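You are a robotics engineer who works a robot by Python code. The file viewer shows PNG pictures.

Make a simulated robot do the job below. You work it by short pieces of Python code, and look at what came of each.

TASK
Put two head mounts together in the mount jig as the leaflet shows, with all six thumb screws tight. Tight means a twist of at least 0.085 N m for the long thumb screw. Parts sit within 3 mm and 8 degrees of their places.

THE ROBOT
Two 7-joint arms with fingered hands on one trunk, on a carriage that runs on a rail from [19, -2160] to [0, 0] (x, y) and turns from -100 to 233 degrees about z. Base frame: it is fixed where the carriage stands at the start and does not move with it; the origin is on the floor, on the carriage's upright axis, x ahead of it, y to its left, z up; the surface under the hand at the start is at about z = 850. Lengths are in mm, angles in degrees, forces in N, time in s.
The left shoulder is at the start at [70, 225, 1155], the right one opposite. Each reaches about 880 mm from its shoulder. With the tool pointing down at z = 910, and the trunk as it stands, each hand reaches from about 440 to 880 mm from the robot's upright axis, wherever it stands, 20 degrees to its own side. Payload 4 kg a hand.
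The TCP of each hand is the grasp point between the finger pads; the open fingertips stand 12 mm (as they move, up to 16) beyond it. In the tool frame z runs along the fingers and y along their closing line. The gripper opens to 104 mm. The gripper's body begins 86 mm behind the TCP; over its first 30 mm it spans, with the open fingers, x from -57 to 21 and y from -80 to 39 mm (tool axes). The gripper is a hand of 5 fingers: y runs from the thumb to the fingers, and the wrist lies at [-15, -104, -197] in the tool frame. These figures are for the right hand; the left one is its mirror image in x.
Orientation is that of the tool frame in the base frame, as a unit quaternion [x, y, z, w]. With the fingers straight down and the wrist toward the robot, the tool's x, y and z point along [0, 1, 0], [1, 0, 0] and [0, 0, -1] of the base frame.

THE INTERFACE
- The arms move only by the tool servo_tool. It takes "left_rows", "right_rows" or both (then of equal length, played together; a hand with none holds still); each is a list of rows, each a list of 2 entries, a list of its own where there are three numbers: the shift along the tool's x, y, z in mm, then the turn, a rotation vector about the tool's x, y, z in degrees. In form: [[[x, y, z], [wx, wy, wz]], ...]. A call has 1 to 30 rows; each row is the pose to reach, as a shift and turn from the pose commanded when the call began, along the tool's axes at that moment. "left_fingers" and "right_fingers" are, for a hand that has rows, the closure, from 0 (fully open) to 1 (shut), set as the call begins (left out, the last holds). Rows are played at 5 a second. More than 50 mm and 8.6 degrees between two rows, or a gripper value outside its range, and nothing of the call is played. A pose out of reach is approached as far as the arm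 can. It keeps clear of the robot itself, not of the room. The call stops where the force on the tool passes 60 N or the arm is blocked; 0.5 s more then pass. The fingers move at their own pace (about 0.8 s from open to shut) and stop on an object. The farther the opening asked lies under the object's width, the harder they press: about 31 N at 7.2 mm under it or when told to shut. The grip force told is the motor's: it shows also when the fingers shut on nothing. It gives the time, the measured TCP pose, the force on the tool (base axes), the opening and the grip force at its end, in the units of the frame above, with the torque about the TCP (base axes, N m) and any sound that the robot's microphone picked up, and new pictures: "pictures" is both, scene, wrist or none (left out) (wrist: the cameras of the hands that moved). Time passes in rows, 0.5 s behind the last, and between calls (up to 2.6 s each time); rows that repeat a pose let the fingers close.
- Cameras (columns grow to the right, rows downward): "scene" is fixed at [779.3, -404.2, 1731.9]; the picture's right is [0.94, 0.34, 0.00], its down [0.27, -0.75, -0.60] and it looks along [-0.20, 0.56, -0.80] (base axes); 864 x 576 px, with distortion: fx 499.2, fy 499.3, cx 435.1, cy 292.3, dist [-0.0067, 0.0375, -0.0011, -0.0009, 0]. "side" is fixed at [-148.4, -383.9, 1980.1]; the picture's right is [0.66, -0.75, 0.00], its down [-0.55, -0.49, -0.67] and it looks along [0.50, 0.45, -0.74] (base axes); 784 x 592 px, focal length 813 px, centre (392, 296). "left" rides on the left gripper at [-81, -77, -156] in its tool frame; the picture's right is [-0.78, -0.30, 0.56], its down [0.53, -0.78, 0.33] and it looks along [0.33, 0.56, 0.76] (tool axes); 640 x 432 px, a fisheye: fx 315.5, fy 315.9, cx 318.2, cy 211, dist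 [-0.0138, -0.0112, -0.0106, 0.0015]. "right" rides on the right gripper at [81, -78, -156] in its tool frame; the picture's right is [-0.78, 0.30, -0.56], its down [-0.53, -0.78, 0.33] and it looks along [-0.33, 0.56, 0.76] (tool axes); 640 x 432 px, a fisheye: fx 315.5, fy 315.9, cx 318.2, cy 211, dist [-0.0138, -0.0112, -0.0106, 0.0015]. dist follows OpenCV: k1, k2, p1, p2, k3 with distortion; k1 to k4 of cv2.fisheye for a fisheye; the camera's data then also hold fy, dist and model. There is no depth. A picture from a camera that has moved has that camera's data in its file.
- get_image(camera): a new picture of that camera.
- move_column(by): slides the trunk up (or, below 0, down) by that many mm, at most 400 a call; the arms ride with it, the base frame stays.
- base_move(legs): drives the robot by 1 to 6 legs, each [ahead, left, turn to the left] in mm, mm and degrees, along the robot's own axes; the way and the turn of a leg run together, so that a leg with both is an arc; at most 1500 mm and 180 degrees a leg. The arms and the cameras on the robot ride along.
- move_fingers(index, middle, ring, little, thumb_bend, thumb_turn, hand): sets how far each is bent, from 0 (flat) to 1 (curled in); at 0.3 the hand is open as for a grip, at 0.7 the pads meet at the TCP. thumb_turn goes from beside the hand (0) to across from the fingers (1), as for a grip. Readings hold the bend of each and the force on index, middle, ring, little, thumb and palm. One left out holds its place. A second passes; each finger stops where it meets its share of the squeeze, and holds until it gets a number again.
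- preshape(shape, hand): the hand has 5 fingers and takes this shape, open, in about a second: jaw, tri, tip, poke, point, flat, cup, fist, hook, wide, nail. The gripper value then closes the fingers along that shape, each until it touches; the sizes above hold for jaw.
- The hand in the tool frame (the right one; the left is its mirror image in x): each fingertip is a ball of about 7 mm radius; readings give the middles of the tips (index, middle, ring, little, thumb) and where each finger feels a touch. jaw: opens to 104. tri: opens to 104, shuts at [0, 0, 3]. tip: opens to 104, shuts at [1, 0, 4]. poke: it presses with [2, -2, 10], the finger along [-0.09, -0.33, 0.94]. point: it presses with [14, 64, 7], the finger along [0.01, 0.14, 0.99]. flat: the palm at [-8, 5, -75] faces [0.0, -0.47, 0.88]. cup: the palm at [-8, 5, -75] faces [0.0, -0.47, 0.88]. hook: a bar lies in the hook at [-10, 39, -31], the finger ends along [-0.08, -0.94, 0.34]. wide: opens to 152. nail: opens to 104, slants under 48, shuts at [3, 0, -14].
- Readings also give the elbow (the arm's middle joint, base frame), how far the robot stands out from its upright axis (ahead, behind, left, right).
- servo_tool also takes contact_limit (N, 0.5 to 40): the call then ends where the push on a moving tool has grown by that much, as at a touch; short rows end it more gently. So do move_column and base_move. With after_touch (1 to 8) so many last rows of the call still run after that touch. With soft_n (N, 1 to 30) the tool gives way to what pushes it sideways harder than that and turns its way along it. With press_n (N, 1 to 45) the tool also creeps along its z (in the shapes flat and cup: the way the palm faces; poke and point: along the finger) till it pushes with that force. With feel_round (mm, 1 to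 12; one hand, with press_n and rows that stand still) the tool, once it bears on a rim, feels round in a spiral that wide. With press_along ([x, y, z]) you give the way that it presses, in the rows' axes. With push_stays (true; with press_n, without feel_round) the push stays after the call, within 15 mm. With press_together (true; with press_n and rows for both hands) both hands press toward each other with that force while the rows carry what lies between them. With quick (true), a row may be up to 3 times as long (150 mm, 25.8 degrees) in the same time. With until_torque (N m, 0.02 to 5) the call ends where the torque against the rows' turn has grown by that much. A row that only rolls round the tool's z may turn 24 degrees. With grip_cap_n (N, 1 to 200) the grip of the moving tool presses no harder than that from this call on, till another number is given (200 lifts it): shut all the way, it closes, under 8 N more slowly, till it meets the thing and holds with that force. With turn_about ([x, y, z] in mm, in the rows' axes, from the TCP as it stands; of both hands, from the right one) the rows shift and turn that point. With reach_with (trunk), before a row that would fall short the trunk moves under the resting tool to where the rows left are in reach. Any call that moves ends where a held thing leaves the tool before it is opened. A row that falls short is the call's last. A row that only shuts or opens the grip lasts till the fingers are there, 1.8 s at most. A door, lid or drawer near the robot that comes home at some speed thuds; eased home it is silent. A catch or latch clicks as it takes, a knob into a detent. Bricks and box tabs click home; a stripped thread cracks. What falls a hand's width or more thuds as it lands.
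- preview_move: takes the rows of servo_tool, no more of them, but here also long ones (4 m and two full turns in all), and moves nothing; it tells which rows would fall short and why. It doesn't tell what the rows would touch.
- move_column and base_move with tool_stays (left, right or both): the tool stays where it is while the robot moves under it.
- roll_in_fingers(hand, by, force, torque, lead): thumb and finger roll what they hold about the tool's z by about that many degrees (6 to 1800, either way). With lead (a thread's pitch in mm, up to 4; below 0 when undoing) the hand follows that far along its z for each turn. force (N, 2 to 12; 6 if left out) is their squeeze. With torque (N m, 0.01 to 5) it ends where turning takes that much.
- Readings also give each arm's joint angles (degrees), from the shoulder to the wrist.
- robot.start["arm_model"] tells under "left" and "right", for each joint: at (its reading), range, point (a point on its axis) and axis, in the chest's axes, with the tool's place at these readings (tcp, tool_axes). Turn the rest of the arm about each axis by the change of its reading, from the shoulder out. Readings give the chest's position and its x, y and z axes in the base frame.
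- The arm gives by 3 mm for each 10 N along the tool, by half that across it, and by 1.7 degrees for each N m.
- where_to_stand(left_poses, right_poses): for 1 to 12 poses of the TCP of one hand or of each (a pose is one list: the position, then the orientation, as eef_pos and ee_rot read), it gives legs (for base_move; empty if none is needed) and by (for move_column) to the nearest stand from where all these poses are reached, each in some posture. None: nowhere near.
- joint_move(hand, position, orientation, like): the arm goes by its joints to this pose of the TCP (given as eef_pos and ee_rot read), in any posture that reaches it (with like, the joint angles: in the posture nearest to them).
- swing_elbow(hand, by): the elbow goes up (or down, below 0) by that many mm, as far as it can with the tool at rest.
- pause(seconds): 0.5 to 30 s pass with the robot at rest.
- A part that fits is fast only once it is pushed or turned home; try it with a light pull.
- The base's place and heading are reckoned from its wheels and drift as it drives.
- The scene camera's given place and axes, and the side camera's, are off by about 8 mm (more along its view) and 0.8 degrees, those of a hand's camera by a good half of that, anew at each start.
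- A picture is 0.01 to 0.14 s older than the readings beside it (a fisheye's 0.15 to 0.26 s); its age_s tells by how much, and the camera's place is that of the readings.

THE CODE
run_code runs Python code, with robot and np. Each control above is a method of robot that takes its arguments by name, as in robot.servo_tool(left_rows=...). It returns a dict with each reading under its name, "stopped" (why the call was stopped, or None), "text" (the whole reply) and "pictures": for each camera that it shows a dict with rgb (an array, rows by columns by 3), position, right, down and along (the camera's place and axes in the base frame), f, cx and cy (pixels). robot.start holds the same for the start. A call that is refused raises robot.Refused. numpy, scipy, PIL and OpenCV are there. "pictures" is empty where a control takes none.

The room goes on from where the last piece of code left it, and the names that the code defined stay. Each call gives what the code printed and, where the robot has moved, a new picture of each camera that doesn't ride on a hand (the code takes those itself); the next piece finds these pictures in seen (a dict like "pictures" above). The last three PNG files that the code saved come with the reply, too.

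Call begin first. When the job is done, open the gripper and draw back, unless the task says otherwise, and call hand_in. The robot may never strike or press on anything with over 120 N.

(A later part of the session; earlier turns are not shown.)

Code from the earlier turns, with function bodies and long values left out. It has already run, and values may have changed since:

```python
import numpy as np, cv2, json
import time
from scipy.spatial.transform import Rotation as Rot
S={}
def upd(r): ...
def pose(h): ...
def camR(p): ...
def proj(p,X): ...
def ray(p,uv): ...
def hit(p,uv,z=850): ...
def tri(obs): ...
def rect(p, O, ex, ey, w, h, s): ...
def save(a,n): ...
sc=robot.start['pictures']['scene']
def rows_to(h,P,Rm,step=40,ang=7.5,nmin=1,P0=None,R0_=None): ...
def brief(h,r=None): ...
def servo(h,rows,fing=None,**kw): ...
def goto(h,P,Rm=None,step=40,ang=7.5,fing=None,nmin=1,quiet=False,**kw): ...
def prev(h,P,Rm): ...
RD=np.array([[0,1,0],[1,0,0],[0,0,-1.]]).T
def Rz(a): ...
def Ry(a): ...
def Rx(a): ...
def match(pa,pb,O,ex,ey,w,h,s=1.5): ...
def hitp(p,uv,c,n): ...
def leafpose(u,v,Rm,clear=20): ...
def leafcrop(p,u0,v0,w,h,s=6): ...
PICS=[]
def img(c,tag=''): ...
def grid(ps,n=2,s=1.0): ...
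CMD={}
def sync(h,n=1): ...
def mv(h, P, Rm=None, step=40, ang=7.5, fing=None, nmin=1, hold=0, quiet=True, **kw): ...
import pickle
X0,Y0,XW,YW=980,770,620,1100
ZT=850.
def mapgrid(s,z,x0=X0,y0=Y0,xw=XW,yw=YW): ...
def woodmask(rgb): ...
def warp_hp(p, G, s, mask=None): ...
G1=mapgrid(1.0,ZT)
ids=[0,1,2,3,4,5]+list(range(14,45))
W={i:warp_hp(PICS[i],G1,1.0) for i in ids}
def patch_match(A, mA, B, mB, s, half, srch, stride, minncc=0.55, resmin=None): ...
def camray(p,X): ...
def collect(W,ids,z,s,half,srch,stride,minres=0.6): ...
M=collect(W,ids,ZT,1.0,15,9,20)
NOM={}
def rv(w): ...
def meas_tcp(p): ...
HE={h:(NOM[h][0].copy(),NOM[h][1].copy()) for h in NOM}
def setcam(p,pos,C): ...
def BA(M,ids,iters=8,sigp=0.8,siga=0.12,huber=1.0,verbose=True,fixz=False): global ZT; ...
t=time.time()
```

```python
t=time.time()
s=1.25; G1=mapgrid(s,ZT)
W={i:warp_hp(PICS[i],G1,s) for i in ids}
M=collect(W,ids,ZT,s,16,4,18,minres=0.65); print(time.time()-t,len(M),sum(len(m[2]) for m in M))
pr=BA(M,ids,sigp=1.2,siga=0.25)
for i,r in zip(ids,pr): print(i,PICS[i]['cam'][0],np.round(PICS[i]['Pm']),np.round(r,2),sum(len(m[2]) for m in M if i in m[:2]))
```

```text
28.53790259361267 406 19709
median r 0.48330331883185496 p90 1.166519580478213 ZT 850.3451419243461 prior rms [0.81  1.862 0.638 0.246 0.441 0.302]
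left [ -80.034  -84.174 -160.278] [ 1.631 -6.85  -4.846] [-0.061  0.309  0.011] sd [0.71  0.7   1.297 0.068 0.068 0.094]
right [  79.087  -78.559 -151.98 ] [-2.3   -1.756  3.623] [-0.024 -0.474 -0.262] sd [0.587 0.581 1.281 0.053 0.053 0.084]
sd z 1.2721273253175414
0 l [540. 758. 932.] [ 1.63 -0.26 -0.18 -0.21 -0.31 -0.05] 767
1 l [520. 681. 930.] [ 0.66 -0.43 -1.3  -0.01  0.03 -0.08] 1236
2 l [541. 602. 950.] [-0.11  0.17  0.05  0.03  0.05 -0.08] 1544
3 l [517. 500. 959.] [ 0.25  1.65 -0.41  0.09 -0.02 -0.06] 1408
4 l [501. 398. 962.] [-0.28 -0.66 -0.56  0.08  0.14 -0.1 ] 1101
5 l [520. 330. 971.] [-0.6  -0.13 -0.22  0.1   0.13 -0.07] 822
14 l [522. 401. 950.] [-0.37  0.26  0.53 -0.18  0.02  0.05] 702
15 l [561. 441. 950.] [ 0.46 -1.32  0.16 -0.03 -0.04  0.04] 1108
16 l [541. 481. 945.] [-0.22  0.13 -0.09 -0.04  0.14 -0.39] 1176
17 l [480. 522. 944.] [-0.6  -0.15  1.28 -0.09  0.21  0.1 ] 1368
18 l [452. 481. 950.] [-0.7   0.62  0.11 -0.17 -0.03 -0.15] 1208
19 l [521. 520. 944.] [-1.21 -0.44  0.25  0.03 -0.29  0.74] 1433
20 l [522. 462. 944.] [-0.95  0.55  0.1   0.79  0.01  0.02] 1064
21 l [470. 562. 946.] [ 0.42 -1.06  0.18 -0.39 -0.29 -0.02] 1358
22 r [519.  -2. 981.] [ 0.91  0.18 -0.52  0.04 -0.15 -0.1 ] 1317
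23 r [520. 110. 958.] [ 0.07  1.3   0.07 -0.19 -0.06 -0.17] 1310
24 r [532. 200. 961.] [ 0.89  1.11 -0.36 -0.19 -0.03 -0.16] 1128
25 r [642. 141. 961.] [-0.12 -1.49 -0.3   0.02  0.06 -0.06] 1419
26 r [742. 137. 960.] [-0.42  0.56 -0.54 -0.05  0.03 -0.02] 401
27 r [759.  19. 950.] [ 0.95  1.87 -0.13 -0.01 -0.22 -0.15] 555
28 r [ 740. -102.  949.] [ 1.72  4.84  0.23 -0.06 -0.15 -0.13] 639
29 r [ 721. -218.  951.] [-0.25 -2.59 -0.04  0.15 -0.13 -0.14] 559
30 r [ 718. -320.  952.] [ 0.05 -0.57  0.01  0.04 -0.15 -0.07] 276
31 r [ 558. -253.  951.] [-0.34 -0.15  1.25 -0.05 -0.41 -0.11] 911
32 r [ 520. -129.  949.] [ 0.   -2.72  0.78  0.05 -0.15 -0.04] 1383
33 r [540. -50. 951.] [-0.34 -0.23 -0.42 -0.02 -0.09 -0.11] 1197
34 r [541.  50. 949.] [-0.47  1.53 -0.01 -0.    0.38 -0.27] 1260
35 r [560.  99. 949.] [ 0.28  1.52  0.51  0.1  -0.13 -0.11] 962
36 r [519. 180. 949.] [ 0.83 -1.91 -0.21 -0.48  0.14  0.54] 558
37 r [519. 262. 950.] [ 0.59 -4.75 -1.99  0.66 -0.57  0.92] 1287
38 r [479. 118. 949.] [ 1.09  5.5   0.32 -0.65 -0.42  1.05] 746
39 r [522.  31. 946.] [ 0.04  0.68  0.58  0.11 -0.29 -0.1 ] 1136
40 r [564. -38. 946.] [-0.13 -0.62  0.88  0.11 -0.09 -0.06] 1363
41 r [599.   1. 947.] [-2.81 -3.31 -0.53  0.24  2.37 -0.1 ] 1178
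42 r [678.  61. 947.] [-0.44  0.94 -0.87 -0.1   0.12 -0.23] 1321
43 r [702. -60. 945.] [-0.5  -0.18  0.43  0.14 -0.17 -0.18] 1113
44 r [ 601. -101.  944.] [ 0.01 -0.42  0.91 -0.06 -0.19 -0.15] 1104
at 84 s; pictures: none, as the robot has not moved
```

```python
def img(c,tag='',wait=0.7):
    if wait and c in('left','right'): upd(robot.pause(seconds=wait))
    r=robot.get_image(camera=c); p=dict(r['pictures'][c]); p['cam']=c; p['tag']=tag
    if c in('left','right'):
        p['P'],p['R']=pose(c); p['tips']=np.array(S[c+'_fingertips']); p['q']=list(S[c+'_joint angles']); p['chest']=list(S['chest position'])
        p['pos0']=p['position'].copy(); p['C0']=Rot.from_matrix(camR(p)).as_matrix(); p['Pm'],p['Rm']=meas_tcp(p); p['cmd']=CMD[c]; p['settled']=bool(wait)
        t,C=HE[c]; setcam(p,p['Pm']+p['Rm']@t,p['Rm']@C)
    p['id']=len(PICS); PICS.append(p); return p
def tour(h,L):
    V=[]
    for P,Rm in L:
        t=prev(h,P,Rm)[:100].split('\n')[0]
        if 'every' not in t: print(P,t); continue
        mv(h,P,Rm); p=img(h); V.append(p); print(p['id'],S[h+'_elbow'],np.round(p['Pm']-CMD[h][0],1),np.round(Rot.from_matrix(p['Rm']@CMD[h][1].T).as_rotvec(degrees=True),2))
    return V
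V=tour('right',[([560,-150,930],RD),([500,-120,915],Rz(-20)@RD),([540,-20,905],Rz(10)@RD),([570,40,915],Rz(50)@RD),([540,120,925],Rz(20)@Rx(15)@RD),([600,130,915],Rz(40)@Ry(-20)@RD),([660,130,915],Rz(10)@Rx(-10)@RD),([740,110,915],Rz(20)@RD),([790,40,915],Rz(0)@Ry(-10)@RD),([850,60,900],Rz(20)@Ry(-25)@RD),([790,-60,915],Rz(-20)@RD),([800,-200,915],Rz(-10)@Ry(-10)@RD),([720,-260,915],Rz(-30)@RD),([700,-320,905],Rz(10)@Rx(10)@RD),([680,-200,925],Ry(15)@RD)])
mv('right',[520,-200,1050],RD)
save(grid(V,3,0.6),'a')
```

```text
45 [318.8, -458.3, 1134.2] [-0.3 -1.2 -0.7] [ 0.18 -0.12  0.03]
[resync] err 3.5 mm 0.6 deg right pos [ 503.1 -120.6  913.4] F [0.2, 0.3, -0.1] T [0.02, 0.0, 0.0] open 95.7 grip 0.1 ff [0.0, 0.1, 0.0, 0.0, 0.0, 0.1] stop None
46 [347.5, -416.9, 1118.3] [-0.8  0.  -0.2] [-0.16  0.18  0.14]
47 [376.8, -367.4, 1117.6] [-2.2  1.1 -1.3] [-0.3   0.22  0.21]
48 [387.0, -341.2, 1126.9] [-1.8  1.  -1.3] [-0.11  0.16 -0.01]
[resync] err 4.7 mm 0.6 deg right pos [535.7 120.8 923.3] F [-0.1, 0.6, 0.3] T [0.01, -0.02, 0.02] open 95.7 grip 0.0 ff [0.1, 0.0, 0.0, 0.0, 0.1, 0.0] stop None
49 [402.1, -290.3, 1106.9] [-0.3 -0.6  0.4] [-0.02 -0.05  0.2 ]
50 [397.2, -295.0, 1095.4] [1.5 0.4 1.7] [0.14 0.13 0.43]
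51 [401.3, -149.4, 1134.6] [ 2.5 -0.2 -0.2] [ 0.14 -0.25  0.23]
52 [398.0, -140.5, 1124.2] [ 2.1 -1.   0.8] [ 0.01 -0.01 -0.18]
53 [405.6, -172.2, 1124.0] [2.9 1.6 0.3] [ 0.08 -0.12  0.25]
[resync] err 5.2 mm 2.0 deg right pos [845.2  58.7 901.6] F [0.1, 0.4, -0.1] T [0.01, -0.01, -0.01] open 95.7 grip 0.0 ff [0.0, 0.0, 0.0, 0.0, 0.0, 0.0] stop None
54 [387.8, -112.5, 1095.9] [ 0.4 -0.6  0. ] [-0.04 -0.04 -0.  ]
55 [407.3, -195.1, 1131.8] [1.1 2.8 0.7] [ 0.09 -0.2  -0.2 ]
56 [387.4, -347.2, 1126.9] [ 1.1  1.8 -0.7] [-0.32 -0.09 -0.13]
57 [357.6, -402.8, 1136.6] [1.5 0.6 0.2] [-0.11 -0.09  0.16]
[resync] err 4.5 mm 0.4 deg right pos [ 704.2 -319.5  906.4] F [0.4, -0.2, 0.6] T [-0.04, 0.04, -0.01] open 95.7 grip 0.0 ff [0.0, 0.0, 0.1, 0.1, 0.0, 0.0] stop None
58 [302.3, -474.5, 1116.4] [-0.8 -0.8 -1. ] [-0.1  -0.09 -0.22]
59 [363.4, -393.3, 1148.8] [-1.4  0.2 -3.1] [-0.23 -0.06 -0.33]
[resync] err 4.1 mm 0.4 deg right pos [ 515.9 -200.1 1049.7] F [0.5, 0.2, -0.2] T [0.01, 0.01, 0.0] open 95.7 grip 0.0 ff [0.0, 0.0, 0.0, 0.0, 0.0, 0.1] stop None
at 118 s; pictures: scene, side, a.png
```

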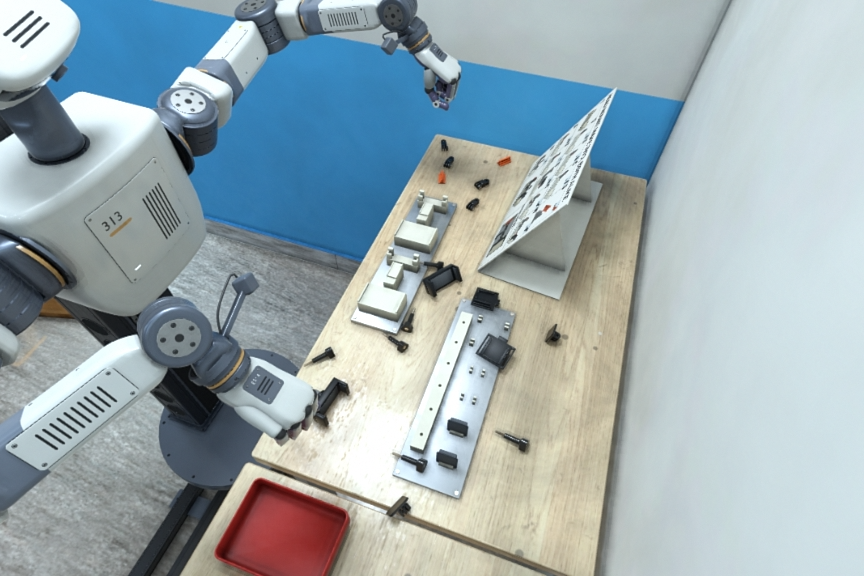

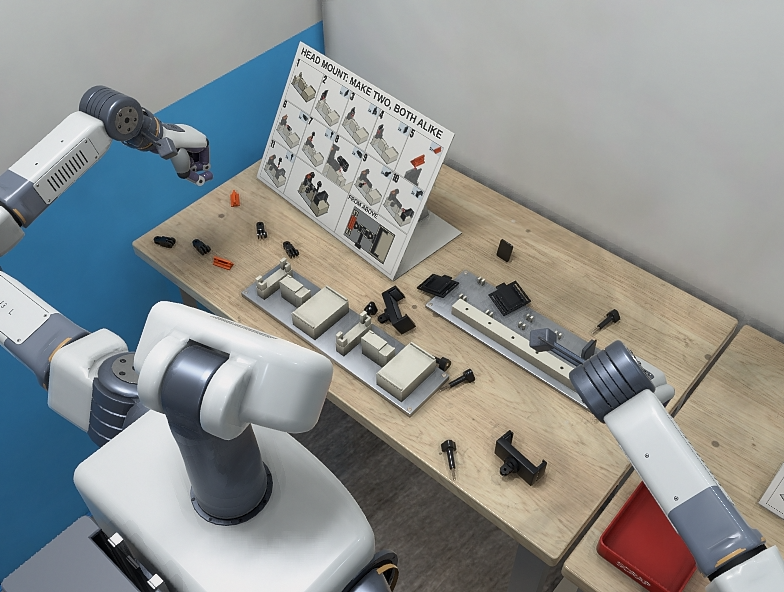

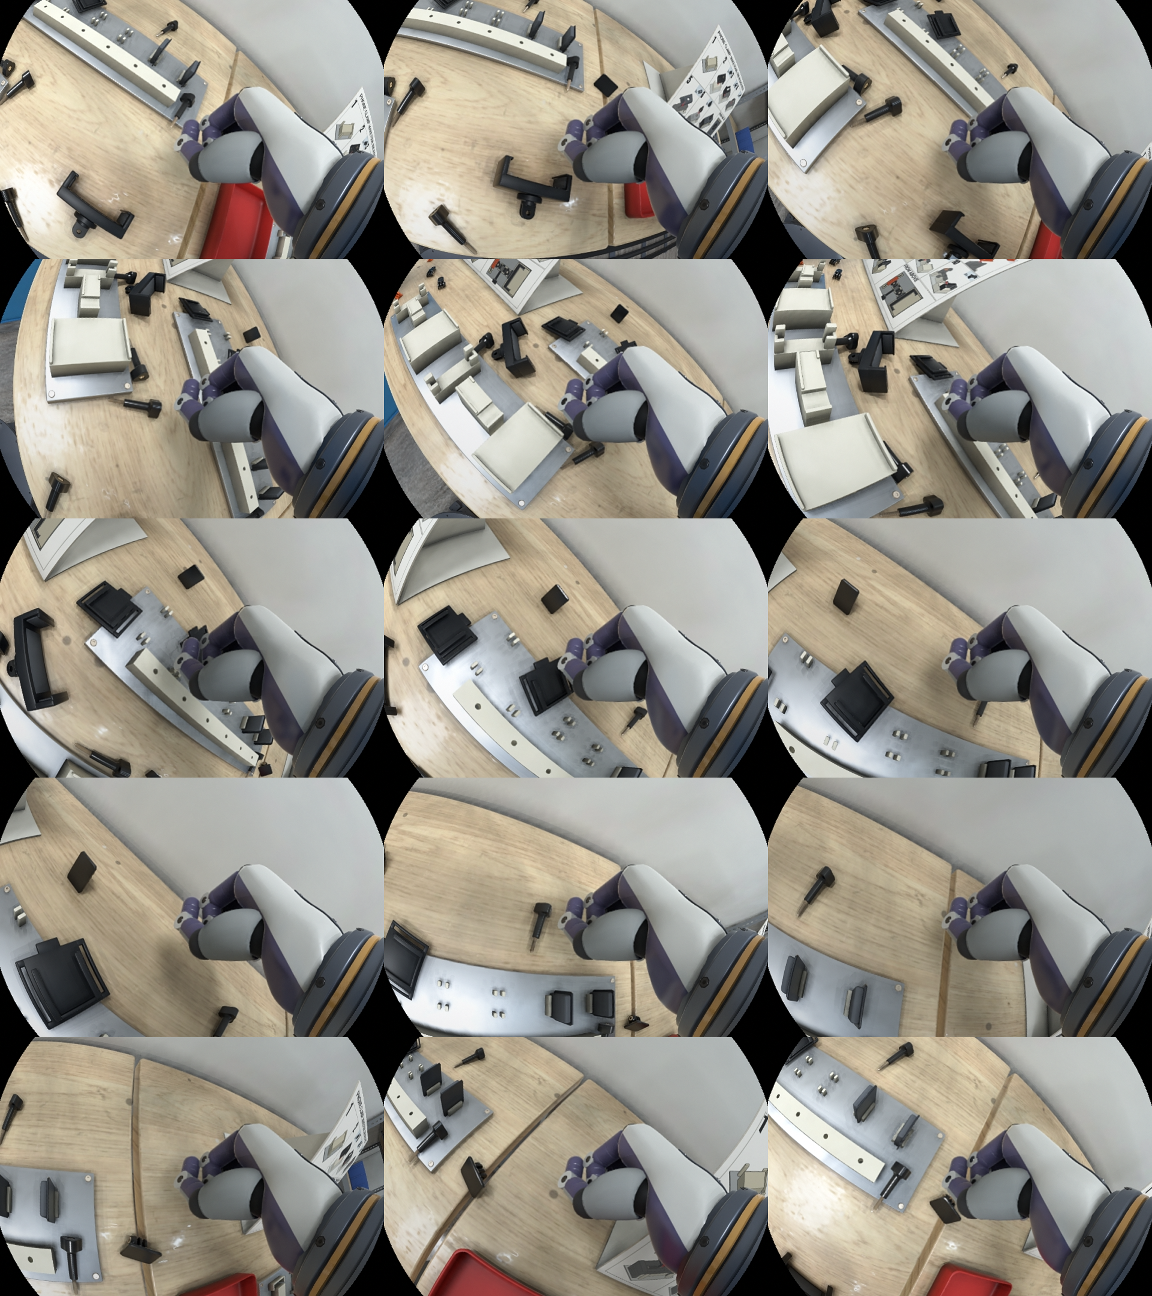

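```python
sync('left')
V=tour('left',[([500,760,920],RD),([480,760,890],Rz(20)@RD),([490,720,885],Rz(-20)@RD),([490,660,890],Rz(0)@Rx(10)@RD),([600,760,890],Rz(10)@RD),([600,680,890],Rz(-15)@Rx(-10)@RD),([590,600,890],Rz(10)@Ry(10)@RD),([520,570,900],Rz(20)@Ry(-15)@RD),([520,560,930],Rz(-30)@RD),([560,480,925],Rz(-50)@Rx(10)@RD),([500,420,940],Rz(20)@RD),([540,360,935],Rz(-10)@RD),([560,300,935],Rz(-40)@RD),([500,280,935],Rz(10)@Ry(-15)@RD),([600,250,935],Rz(-20)@Rx(-15)@RD),([560,200,935],Rz(-30)@Ry(10)@RD)])
mv('left',[480,300,1050],RD); mv('left',[450,550,1050],RD)
save(grid(V,4,0.5),'a')
```

```text
60 [172.2, 549.5, 1122.8] [ 1.  -1.  -0.5] [-0.27  0.11 -0.44]
61 [109.5, 563.6, 1135.6] [ 0.2 -2.2 -0.1] [-0.02 -0.27 -0.39]
62 [164.9, 549.3, 1111.9] [ 1.3 -1.7  1.1] [-0.2  -0.03 -0.17]
63 [82.7, 562.2, 1158.4] [ 2.  -1.6  0.9] [-0.13  0.26 -0.11]
[600, 760, 890] left hand would fall short: row 2 (row 2: the arm is stretched; short by 20.0 mm and 2.0 degrees; no
[600, 680, 890] left hand would fall short: row 2 (row 2: the arm is stretched; short by 20.0 mm and 5.0 degrees; no
[resync] err 4.7 mm 0.4 deg left pos [592.3 596.2 891.6] F [0.4, -0.5, 0.3] T [-0.01, -0.03, -0.01] open 96.1 grip 0.1 ff [0.0, 0.0, 0.0, 0.0, 0.1, 0.0] stop None
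64 [207.7, 530.4, 1098.7] [ 0.1 -0.3  1.4] [ 0.08 -0.11 -0.07]
65 [68.0, 564.7, 1165.5] [-0.3  2.1 -0.3] [ 0.14 -0.29 -0.07]
[resync] err 4.1 mm 0.3 deg left pos [517.9 563.4 928.9] F [-0.2, 0.8, -1.3] T [0.0, 0.03, -0.02] open 96.1 grip 0.0 ff [0.0, 0.0, 0.0, 0.0, 0.0, 0.0] stop None
66 [121.7, 562.5, 1127.5] [ 0.4 -0.6  0.3] [-0.05  0.02 -0.04]
67 [157.0, 551.3, 1111.3] [ 1.7 -1.5  0.1] [-0.11  0.03  0.12]
68 [119.8, 562.5, 1131.7] [ 1.3 -1.4  0.6] [-0.17 -0.42 -0.25]
69 [161.2, 549.7, 1105.9] [ 0.  -0.7  0.2] [-0.34 -0.17  0.06]
70 [209.9, 525.3, 1088.0] [ 0.8 -2.3  1.1] [-0.19 -0.03  0.  ]
71 [178.8, 541.7, 1074.5] [ 0.6 -1.4  1. ] [-0.04 -0.13  0.08]
72 [251.2, 499.6, 1061.4] [-0.2 -2.2  0.6] [-0.13 -0.3  -0.04]
73 [290.9, 474.4, 1078.5] [ 0.3 -1.1  0.3] [-0.12 -0.21 -0.05]
at 154 s; pictures: scene, side, a.png
```

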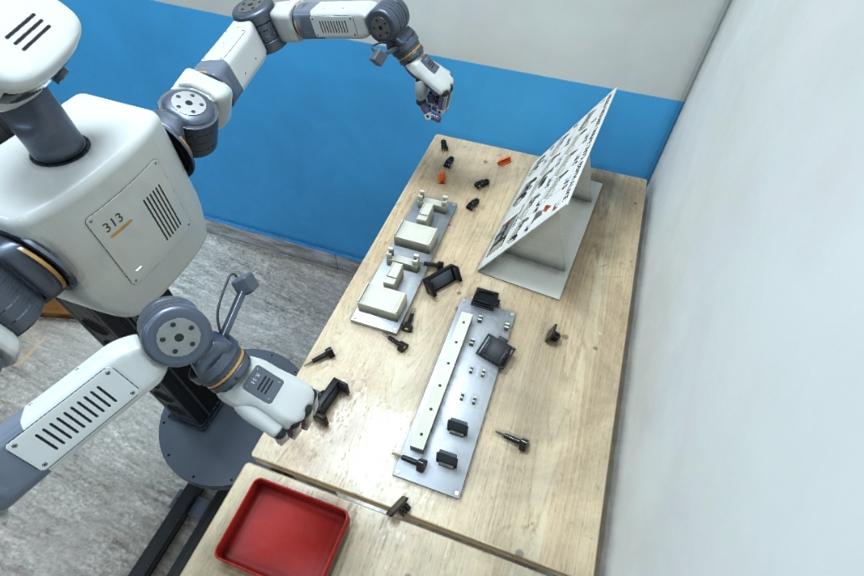

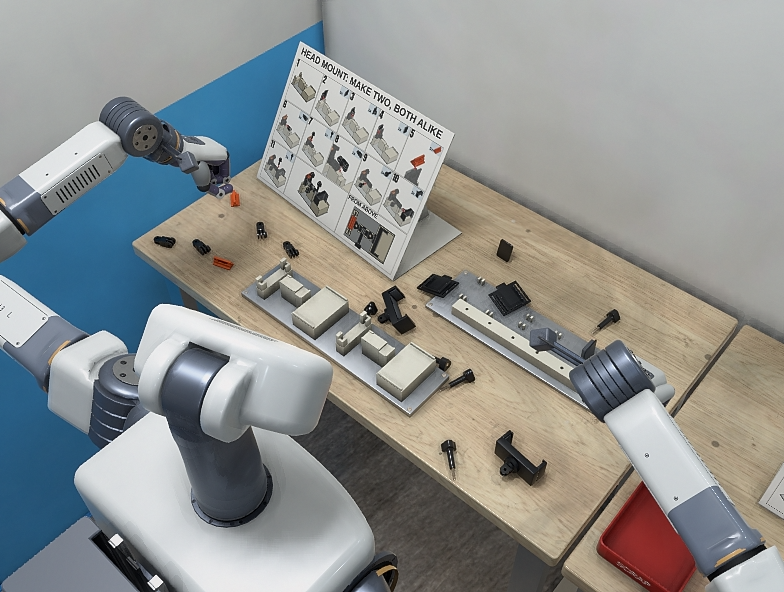

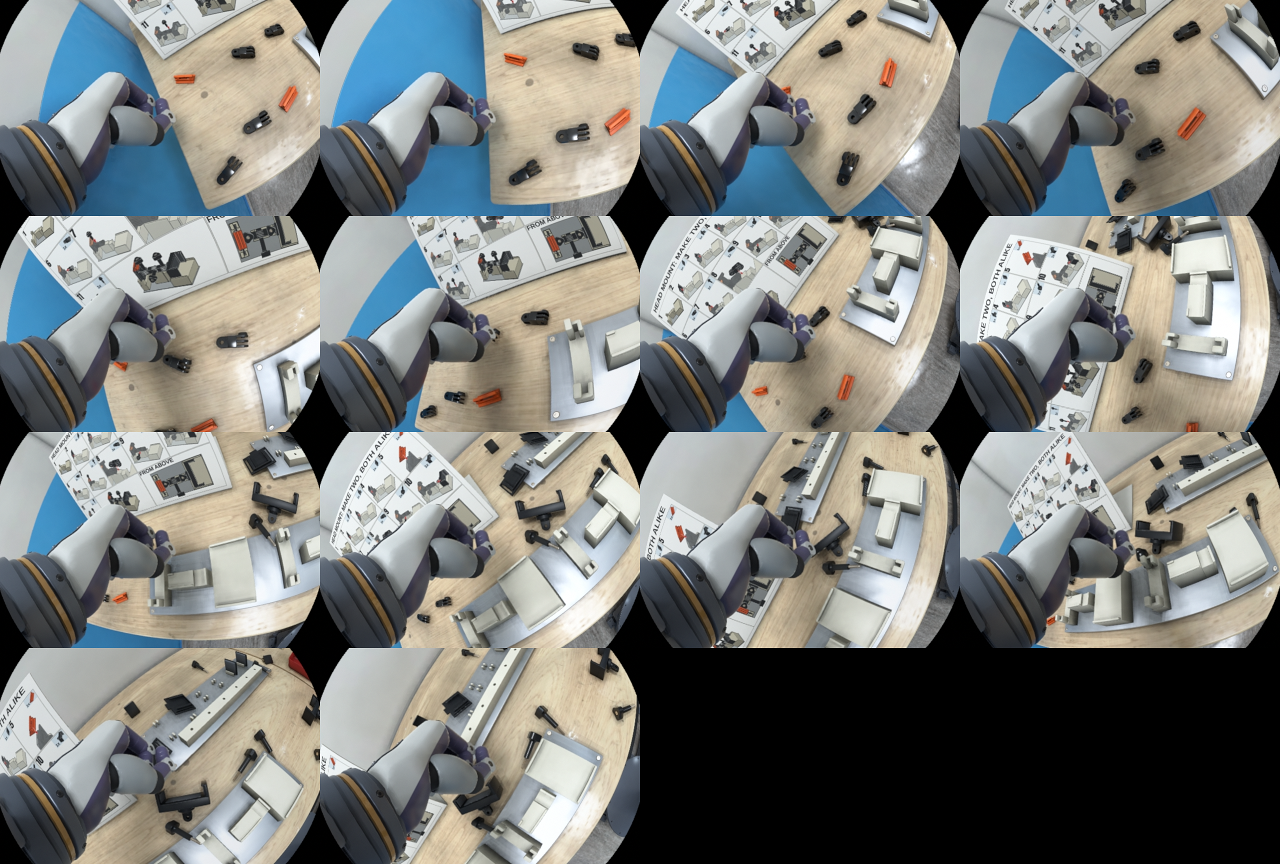

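```python
import inspect
src=None
ids=[0,1,2,3,4,5]+list(range(14,len(PICS)))
t=time.time()
for i in ids:
    if i not in W: W[i]=warp_hp(PICS[i],G1,s)
W={i:(w[0].astype(np.float32),w[1].astype(np.float32),w[2].astype(np.float16)) for i,w in W.items()}
def BA(M,ids,iters=8,sigp=0.6,siga=0.08,huber=1.0,verbose=True,fixz=False,start=30):
    global ZT
    n=len(ids); ix={i:k for k,i in enumerate(ids)}; N=6*n+13; hx={'left':6*n,'right':6*n+6}
    for it in range(iters):
        H=np.zeros((N,N)); b=np.zeros(N); allr=[]
        for i,j,di,dj,Wm in M:
            Js=[];Xs=[];Jz=[];hs=[]
            for k,d in((i,di),(j,dj)):
                p=PICS[k]; D=d@camR(p).T; h_=p['position'][2]-ZT; t=-h_/D[:,2]; X=p['position']+D*t[:,None]
                A=np.zeros((len(D),2,3)); A[:,0,0]=1;A[:,1,1]=1;A[:,:,2]=-D[:,:2]/D[:,2:3]
                v=D*t[:,None]; Sk=np.zeros((len(D),3,3)); Sk[:,0,1]=v[:,2];Sk[:,0,2]=-v[:,1];Sk[:,1,0]=-v[:,2];Sk[:,1,2]=v[:,0];Sk[:,2,0]=v[:,1];Sk[:,2,1]=-v[:,0]
                Js.append(np.concatenate([A,A@Sk*np.pi/180],2)); Xs.append(X[:,:2]); Jz.append(-A[:,:,2:3]); hs.append(h_)
            e=Xs[0]-Xs[1]; J=np.concatenate([Js[0],-Js[1],Jz[0]-Jz[1]],2)
            hh=hs[0]+hs[1]; J[:,:,2]-=e/hh; J[:,:,8]-=e/hh; J[:,:,12]+=2*e/hh
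            r=(Wm@e[...,None])[...,0]/0.25; J=Wm@J/0.25
            rn=np.linalg.norm(r,axis=1); c=max(huber,start*0.4**it); w=1/(1+(rn/c)**2)*0.3; allr.append(rn)
            idx=np.r_[6*ix[i]:6*ix[i]+6,6*ix[j]:6*ix[j]+6,N-1]
            Jw=(J*w[:,None,None]).reshape(-1,13); H[np.ix_(idx,idx)]+=Jw.T@J.reshape(-1,13); b[idx]+=Jw.T@r.ravel()
        pr=[]
        for i in ids:
            p=PICS[i]; t,C=HE[p['cam']]; k_=1 if p.get('settled') else 10
            def f(x):
                Cw=rv(x[3:6])@camR(p); Rt=Cw@(rv(x[9:12])@C).T; Pt=p['position']+x[:3]-Rt@(t+x[6:9])
                return np.r_[(Pt-p['Pm'])/sigp,Rot.from_matrix(Rt@p['Rm'].T).as_rotvec(degrees=True)/siga]/k_
            r=f(np.zeros(12)); J=np.stack([(f(np.eye(12)[k]*1e-4)-r)/1e-4 for k in range(12)],1); pr.append(r*np.r_[[sigp]*3,[siga]*3]*k_)
            idx=np.r_[6*ix[i]:6*ix[i]+6,hx[p['cam']]:hx[p['cam']]+6]
            H[np.ix_(idx,idx)]+=J.T@J; b[idx]+=J.T@r
        for h in hx:
            r=np.r_[HE[h][0]-NOM[h][0],Rot.from_matrix(HE[h][1]@NOM[h][1].T).as_rotvec(degrees=True)]; w=1/np.r_[[5.]*3,[.6]*3]**2
            sl=slice(hx[h],hx[h]+6); H[sl,sl]+=np.diag(w); b[sl]+=w*r
        wz=1e4 if fixz else 1/9; H[-1,-1]+=wz; b[-1]+=wz*((ZT-fixz) if fixz else ZT-850)
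        x=-np.linalg.solve(H,b)
        for i in ids:
            p=PICS[i]; d=x[6*ix[i]:6*ix[i]+6]; setcam(p,p['position']+d[:3],rv(d[3:])@camR(p))
        for h in hx: d=x[hx[h]:hx[h]+6]; HE[h]=(HE[h][0]+d[:3],rv(d[3:])@HE[h][1])
        ZT+=x[-1]
    pr=np.array(pr)
    if verbose:
        a=np.concatenate(allr); print('median r',np.median(a),'p90',np.percentile(a,90),'ZT',ZT,'prior rms',np.std(pr[[bool(PICS[i].get('settled')) for i in ids]],0)); sd_=np.sqrt(np.diag(np.linalg.inv(H)))
        for h in hx: print(h,HE[h][0],HE[h][0]-NOM[h][0],Rot.from_matrix(HE[h][1]@NOM[h][1].T).as_rotvec(degrees=True),'sd',sd_[hx[h]:hx[h]+6])
        print('sd z',sd_[-1])
    return pr
z_used=float(G1[0,0,2])
M=collect(W,ids,z_used,s,16,4,20,minres=0.7); print(time.time()-t,len(M),sum(len(m[2]) for m in M))
pr=BA(M,ids,start=6,iters=6)
for i,r in zip(ids,pr):
    if PICS[i].get('settled'): print(i,PICS[i]['cam'][0],np.round(PICS[i]['Pm']),np.round(r,2),sum(len(m[2]) for m in M if i in m[:2]))
```

```text
51.05210494995117 1096 38208
median r 0.48110831886686145 p90 1.1566920257129443 ZT 849.9590930941811 prior rms [0.445 0.444 0.318 0.041 0.035 0.048]
left [ -79.712  -84.829 -160.178] [ 1.953 -7.506 -4.746] [-0.034  0.319  0.001] sd [0.351 0.34  0.673 0.024 0.023 0.037]
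right [  79.095  -78.357 -151.308] [-2.291 -1.554  4.295] [-0.183 -0.456 -0.222] sd [0.345 0.332 0.668 0.024 0.023 0.036]
sd z 0.667143888947094
45 r [ 560. -151.  929.] [ 0.04 -0.4   0.32 -0.04  0.03  0.03] 1439
46 r [ 502. -121.  913.] [-0.81  0.58  0.28  0.03  0.01 -0.05] 1458
47 r [538. -19. 904.] [-0.56 -0.42 -0.35 -0.05 -0.04 -0.03] 1422
48 r [568.  41. 914.] [-0.89 -0.42  0.16 -0.02 -0.07 -0.01] 1374
49 r [535. 120. 924.] [ 0.89  0.02 -0.54  0.02 -0.01  0.  ] 963
50 r [601. 130. 917.] [ 0.17 -0.41 -0.62  0.01 -0.05 -0.12] 577
51 r [663. 130. 915.] [0.14 0.67 0.14 0.02 0.02 0.02] 970
52 r [742. 109. 916.] [ 0.25  0.49  0.15  0.04 -0.01  0.05] 513
53 r [793.  42. 915.] [-0.29  0.11 -0.34  0.07  0.05  0.09] 766
54 r [846.  58. 902.] [ 0.92  1.12  0.21  0.05 -0.02 -0.  ] 540
55 r [791. -57. 916.] [ 0.14 -0.26  0.27 -0.03  0.    0.02] 727
56 r [ 801. -198.  914.] [ 0.89 -0.13  0.27  0.05 -0.02 -0.03] 724
57 r [ 722. -259.  915.] [-0.38 -0.34  0.34  0.02 -0.01  0.04] 677
58 r [ 703. -320.  905.] [-0.04 -0.16 -0.01 -0.05  0.02  0.02] 418
59 r [ 679. -200.  922.] [-0.42 -0.26  0.41  0.   -0.01 -0.02] 801
60 l [501. 759. 919.] [-0.08  0.12  0.34  0.   -0.06  0.05] 1099
61 l [480. 758. 890.] [ 0.37 -0.3   0.05 -0.04  0.04  0.08] 959
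62 l [491. 718. 886.] [ 0.12 -0.13  0.14 -0.03 -0.02  0.04] 995
63 l [492. 658. 891.] [ 0.23 -0.8  -0.61  0.08  0.02 -0.03] 1109
64 l [592. 596. 893.] [ 0.04  0.01 -0.55  0.04 -0.05  0.  ] 1360
65 l [520. 572. 900.] [-0.86 -0.29  0.06 -0.04  0.08  0.  ] 1491
66 l [518. 563. 929.] [-0.   -0.62 -0.04  0.    0.02 -0.03] 1501
67 l [562. 478. 925.] [ 0.12 -0.24  0.27  0.01 -0.    0.03] 1458
68 l [501. 419. 941.] [ 0.02  0.41 -0.04  0.08 -0.    0.08] 1244
69 l [540. 359. 935.] [-0.06 -0.19  0.41 -0.03 -0.05 -0.07] 834
70 l [561. 298. 936.] [ 0.    0.67 -0.12  0.03  0.06 -0.04] 1301
71 l [501. 279. 936.] [ 0.01  0.59 -0.25 -0.08  0.02 -0.04] 711
72 l [600. 248. 936.] [-0.15  0.32 -0.18 -0.01 -0.02 -0.02] 1716
73 l [560. 199. 935.] [ 0.14  0.27  0.38 -0.02 -0.01 -0.08] 1855
at 154 s; pictures: none, as the robot has not moved
```

```python
pr=BA(M,ids,start=1,iters=2,fixz=850.)
ZT=850.; SM=1.25; G1=mapgrid(SM,ZT)
num=np.zeros(G1.shape[:2]); den=num.copy()
for i in ids:
    hp,mm,res=warp_hp(PICS[i],G1,SM); w=cv2.GaussianBlur(cv2.erode(mm,np.ones((9,9))),(0,0),2)*mm*np.clip(res,0,2)**4*(res>0.55)
    num+=hp*w; den+=w
MAP=(num/(den+1e-6)).astype(np.float32); MAPM=(den>0.15).astype(np.float32); MAP*=MAPM
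del W
def loc(p,verbose=False,sigp=0.6,siga=0.07):
    # refine the camera pose on the table map; gives the true TCP pose
    c=p['position']; r0=int(max(0,(X0-c[0]-380)*SM)); r1=int(max(0,(X0-c[0]+300)*SM)); c0=int(max(0,(Y0-c[1]-380)*SM)); c1=int(max(0,(Y0-c[1]+380)*SM)); sl=(slice(r0,r1),slice(c0,c1))
    hp,mm,res=warp_hp(p,G1[sl],SM); mm=mm*(res>0.6)
    o=patch_match(hp.astype(np.float32),mm.astype(np.float32),MAP[sl],MAPM[sl],SM,14,4,9,minncc=0.6)
    t,C=HE[p['cam']]; p['nm']=len(o)
    if len(o)>=4:
        q=np.array([x[:4] for x in o]); Wm=np.array([x[4] for x in o])
        Xa=np.stack([X0-(q[:,0]+r0)/SM,Y0-(q[:,1]+c0)/SM,np.full(len(q),ZT)],1); Xb=Xa-np.stack([q[:,2]/SM,q[:,3]/SM,0*q[:,0]],1)
        d=camray(p,Xa); w=np.ones(len(d))
        def res_(x):
            Rt=rv(x[3:])@p['Rm']; pos=p['Pm']+x[:3]+Rt@t; D=d@(Rt@C).T; X=pos+D*((ZT-pos[2])/D[:,2])[:,None]
            return (Wm@(X-Xb)[:,:2,None])[...,0]/0.2
        x=np.zeros(6)
        for it in range(6):
            r=res_(x); J=np.stack([(res_(x+np.eye(6)[k]*1e-3)-r)/1e-3 for k in range(6)],2)
            rn=np.linalg.norm(r,axis=1); w=0.25/(1+(rn/max(1,8*0.4**it))**2)
            Pi=np.diag(1/np.r_[[sigp]*3,[siga]*3]**2); H=np.einsum('n,nka,nkb->ab',w,J,J)+Pi
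            x=x-np.linalg.solve(H,np.einsum('n,nka,nk->a',w,J,r)+Pi@x)
        p['sd']=np.sqrt(np.diag(np.linalg.inv(H)))
        if verbose: print('loc n',len(d),'med',np.round(np.median(rn),2),'dx',np.round(x,2),'sd',np.round(p['sd'],2))
    else:
        x=np.zeros(6); p['sd']=np.r_[[sigp]*3,[siga]*3]
        if verbose: print('loc failed')
    p['Pt']=p['Pm']+x[:3]; p['Rt']=rv(x[3:])@p['Rm']; setcam(p,p['Pt']+p['Rt']@t,p['Rt']@C)
    return p
t=time.time()
for i in (47,52,62,70):
    q=dict(PICS[i]); setcam(q,q['Pm']+q['Rm']@HE[q['cam']][0],q['Rm']@HE[q['cam']][1]); loc(q,True); print(q['position']-PICS[i]['position'])
print(time.time()-t)
def vcam(p,X,size,px=400,up=(0,0,1)):
    X=np.array(X,float); a=X-p['position']; d=np.linalg.norm(a); a/=d
    u=np.array(up,float)
    if abs(a@u)>0.97: u=np.array([1.,0,0])
    r=np.cross(a,u); r/=np.linalg.norm(r); dn=np.cross(a,r)
    v=dict(position=p['position'].copy(),right=r,down=dn,along=a,f=px*d/size,cx=px/2,cy=px/2,id=p.get('id'))
    uu,vv=np.meshgrid(np.arange(px),np.arange(px))
    D=ray(v,np.stack([uu.ravel(),vv.ravel()],1)); q=proj(p,p['position']+D*100).reshape(px,px,2).astype(np.float32)
    v['rgb']=cv2.remap(p['rgb'],q[...,0],q[...,1],cv2.INTER_LANCZOS4); v['dist_']=d
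    return v
def gam(a,g=0.5): return (255*(a/255.)**g).astype(np.uint8)
def label(a,t): a=a.copy(); cv2.putText(a,str(t),(4,18),0,0.6,(255,0,0),2); return a
def handmask(p,uv):
    u,v=uv
    if p['cam']=='right': u=640-u
    return u<355 and v>140 and (v<305 or u<230)
def best(X,n=6,idl=None,maxd=400):
    o=[]
    for p in (PICS if idl is None else [PICS[i] for i in idl]):
        if p['cam'] not in('left','right') or (idl is None and 6<=p['id']<14): continue
        uv=proj(p,X)[0]; d=np.linalg.norm(np.array(X)-p['position'])
        if 25<uv[0]<615 and 20<uv[1]<412 and np.hypot(uv[0]-318,uv[1]-211)<300 and not handmask(p,uv) and d<maxd: o.append((d,p['id']))
    return [i for d,i in sorted(o)[:n]]
def zooms(X,size,idl=None,n=6,px=400,g=0.55,cols=3,name='a',draw=None):
    global VC
    idl=idl or best(X,n); VC={i:vcam(PICS[i],X,size,px) for i in idl}; ims=[]
    for i in idl:
        a=gam(VC[i]['rgb'],g)
        if draw: a=draw(a,VC[i])
        ims.append(label(a,i))
    save(grid(ims,cols),name); print(idl,[np.round(VC[i]['along'],2).tolist() for i in idl])
pickle.dump(dict(PICS=PICS,HE=HE,NOM=NOM,MAP=MAP,MAPM=MAPM),open('cal.pkl','wb'))
print(hit(sc,[(485,297),(495,350),(552,335),(400,507),(457,428),(446,459),(442,279),(330,400)],862))
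zooms([690,235,862],100,name='a')
zooms([735,115,862],100,name='b')
```

```text
median r 0.48081236542409955 p90 1.1574951476932682 ZT 849.9999908527607 prior rms [0.446 0.443 0.318 0.041 0.035 0.048]
left [ -79.717  -84.828 -160.218] [ 1.948 -7.505 -4.786] [-0.034  0.319  0.001] sd [0.344 0.34  0.21  0.024 0.023 0.037]
right [  79.094  -78.354 -151.346] [-2.293 -1.552  4.256] [-0.183 -0.456 -0.222] sd [0.344 0.33  0.2   0.024 0.023 0.036]
sd z 0.00999893232384911
loc n 654 med 0.73 dx [-0.63 -0.25 -0.48 -0.08 -0.02 -0.05] sd [0.02 0.03 0.04 0.01 0.03 0.01]
[ 0.008  0.291 -0.131]
loc n 667 med 0.76 dx [ 0.21  0.35 -0.04  0.03  0.02  0.06] sd [0.03 0.06 0.06 0.01 0.01 0.01]
[ 0.033 -0.136 -0.155]
loc n 656 med 0.71 dx [ 0.29 -0.28 -0.18 -0.04  0.02  0.02] sd [0.04 0.04 0.07 0.02 0.02 0.01]
[ 0.269 -0.079 -0.243]
loc n 607 med 0.91 dx [-0.37  0.54 -0.36  0.05 -0.02  0.01] sd [0.06 0.06 0.05 0.02 0.02 0.01]
[-0.582 -0.266 -0.398]
2.141472101211548
[[ 665.982  231.637  862.   ]
 [ 721.858  111.899  862.   ]
 [ 822.211  185.211  862.   ]
 [ 654.828 -227.785  862.   ]
 [ 700.944  -67.874  862.   ]
 [ 700.455 -127.604  862.   ]
 [ 562.218  247.041  862.   ]
 [ 459.885  -96.309  862.   ]]
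[52, 51, 42, 26, 25, 50] [[0.21, 0.35, -0.91], [0.55, 0.07, -0.83], [0.16, 0.26, -0.95], [0.17, 0.16, -0.97], [0.5, 0.14, -0.86], [0.74, 0.4, -0.54]]
[54, 53, 52, 27, 42, 26] [[0.25, 0.15, -0.95], [0.24, -0.02, -0.97], [0.41, -0.18, -0.9], [0.22, 0.06, -0.97], [0.33, -0.22, -0.92], [0.32, -0.29, -0.9]]
at 154 s; pictures: a.png, b.png
```

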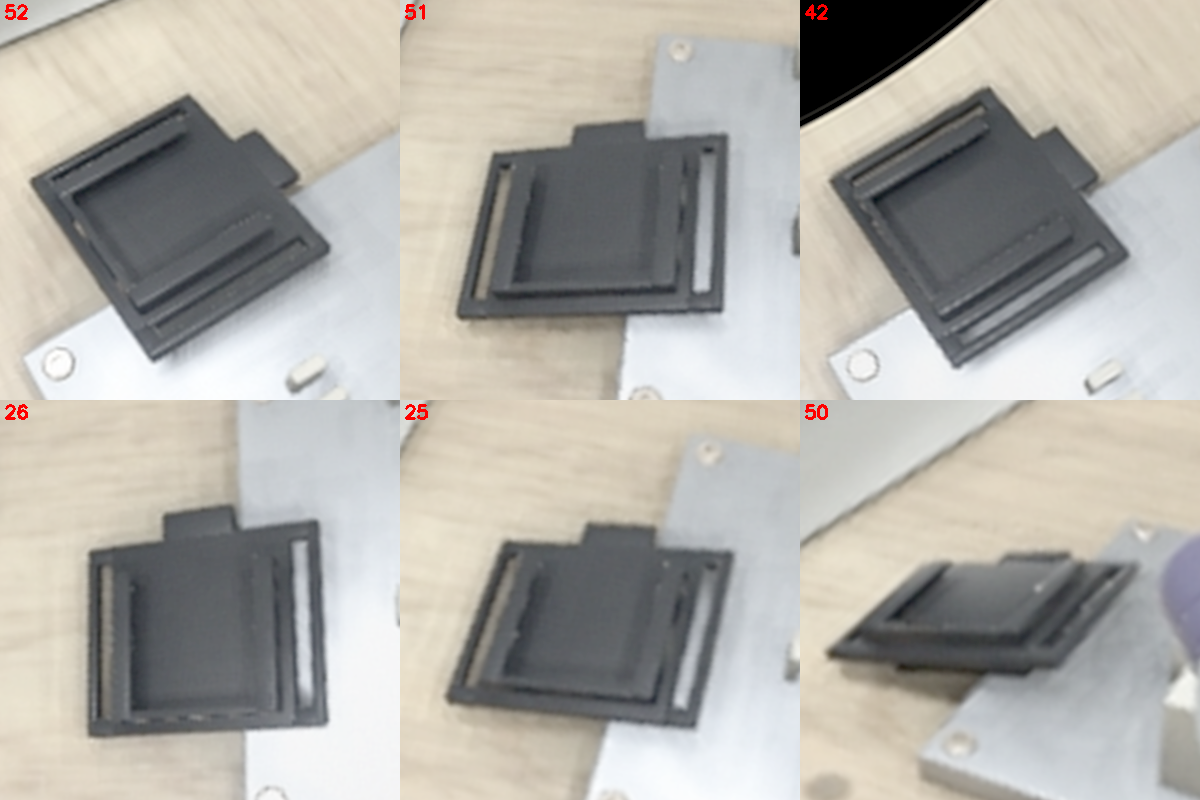

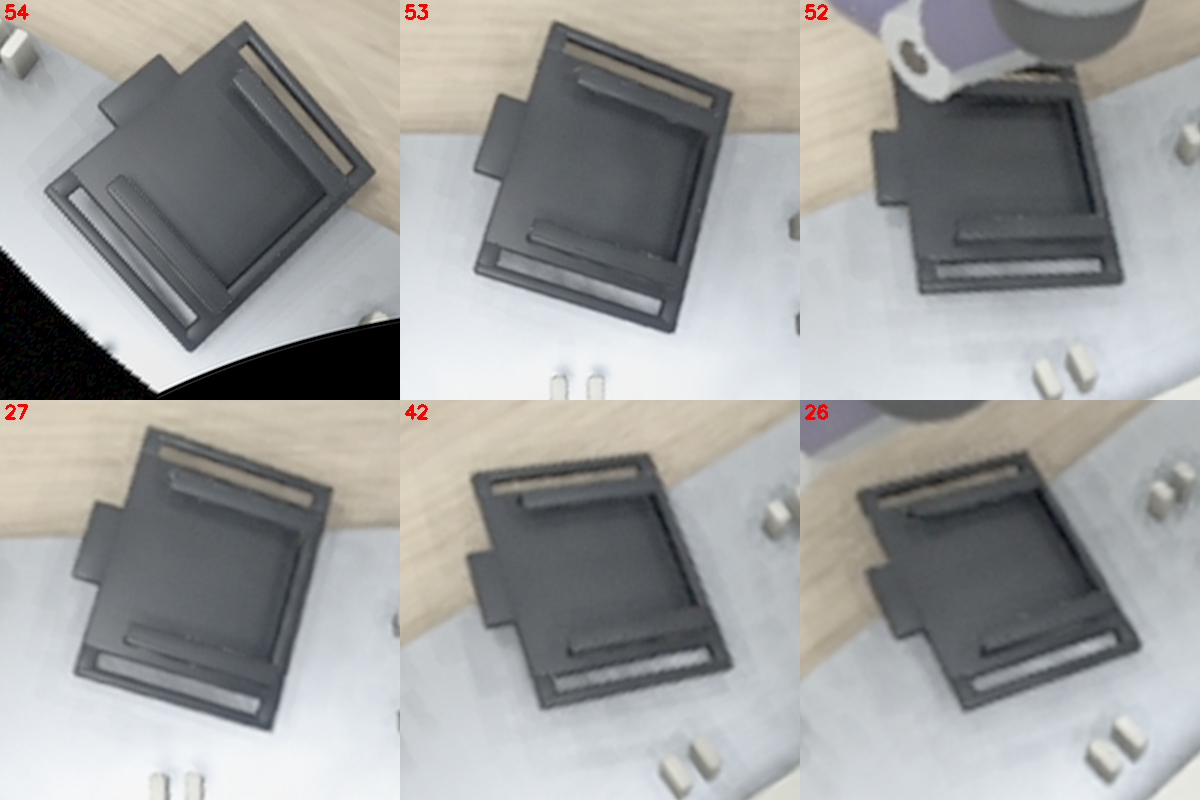

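```python
zooms([662,-232,865],70,idl=[58,57,59,29,30,31],name='a')
print(tri([(PICS[53],(135,98)),(PICS[52],(284,133))]))
zooms([832,190,865],70,idl=[54,53,52,27,26,42],name='b')
zooms([712,-98,872],110,idl=[59,58,57,56,55,43],name='c')
```

```text
[58, 57, 59, 29, 30, 31] [[0.21, 0.24, -0.95], [-0.14, -0.37, -0.92], [0.08, -0.45, -0.89], [0.08, -0.36, -0.93], [0.1, 0.04, -0.99], [0.6, -0.19, -0.78]]
(array([813.125, 188.778, 907.168]), [[-9.8, 14.8], [11.1, -9.0]])
[54, 53, 52, 27, 26, 42] [[0.61, 0.45, -0.65], [0.59, 0.29, -0.76], [0.68, 0.12, -0.72], [0.51, 0.31, -0.8], [0.6, -0.01, -0.8], [0.62, 0.07, -0.78]]
[59, 58, 57, 56, 55, 43] [[0.31, 0.1, -0.95], [0.33, 0.65, -0.68], [0.1, 0.27, -0.96], [-0.01, 0.02, -1.0], [-0.13, -0.58, -0.8], [0.46, -0.22, -0.86]]
at 154 s; pictures: a.png, b.png, c.png
```

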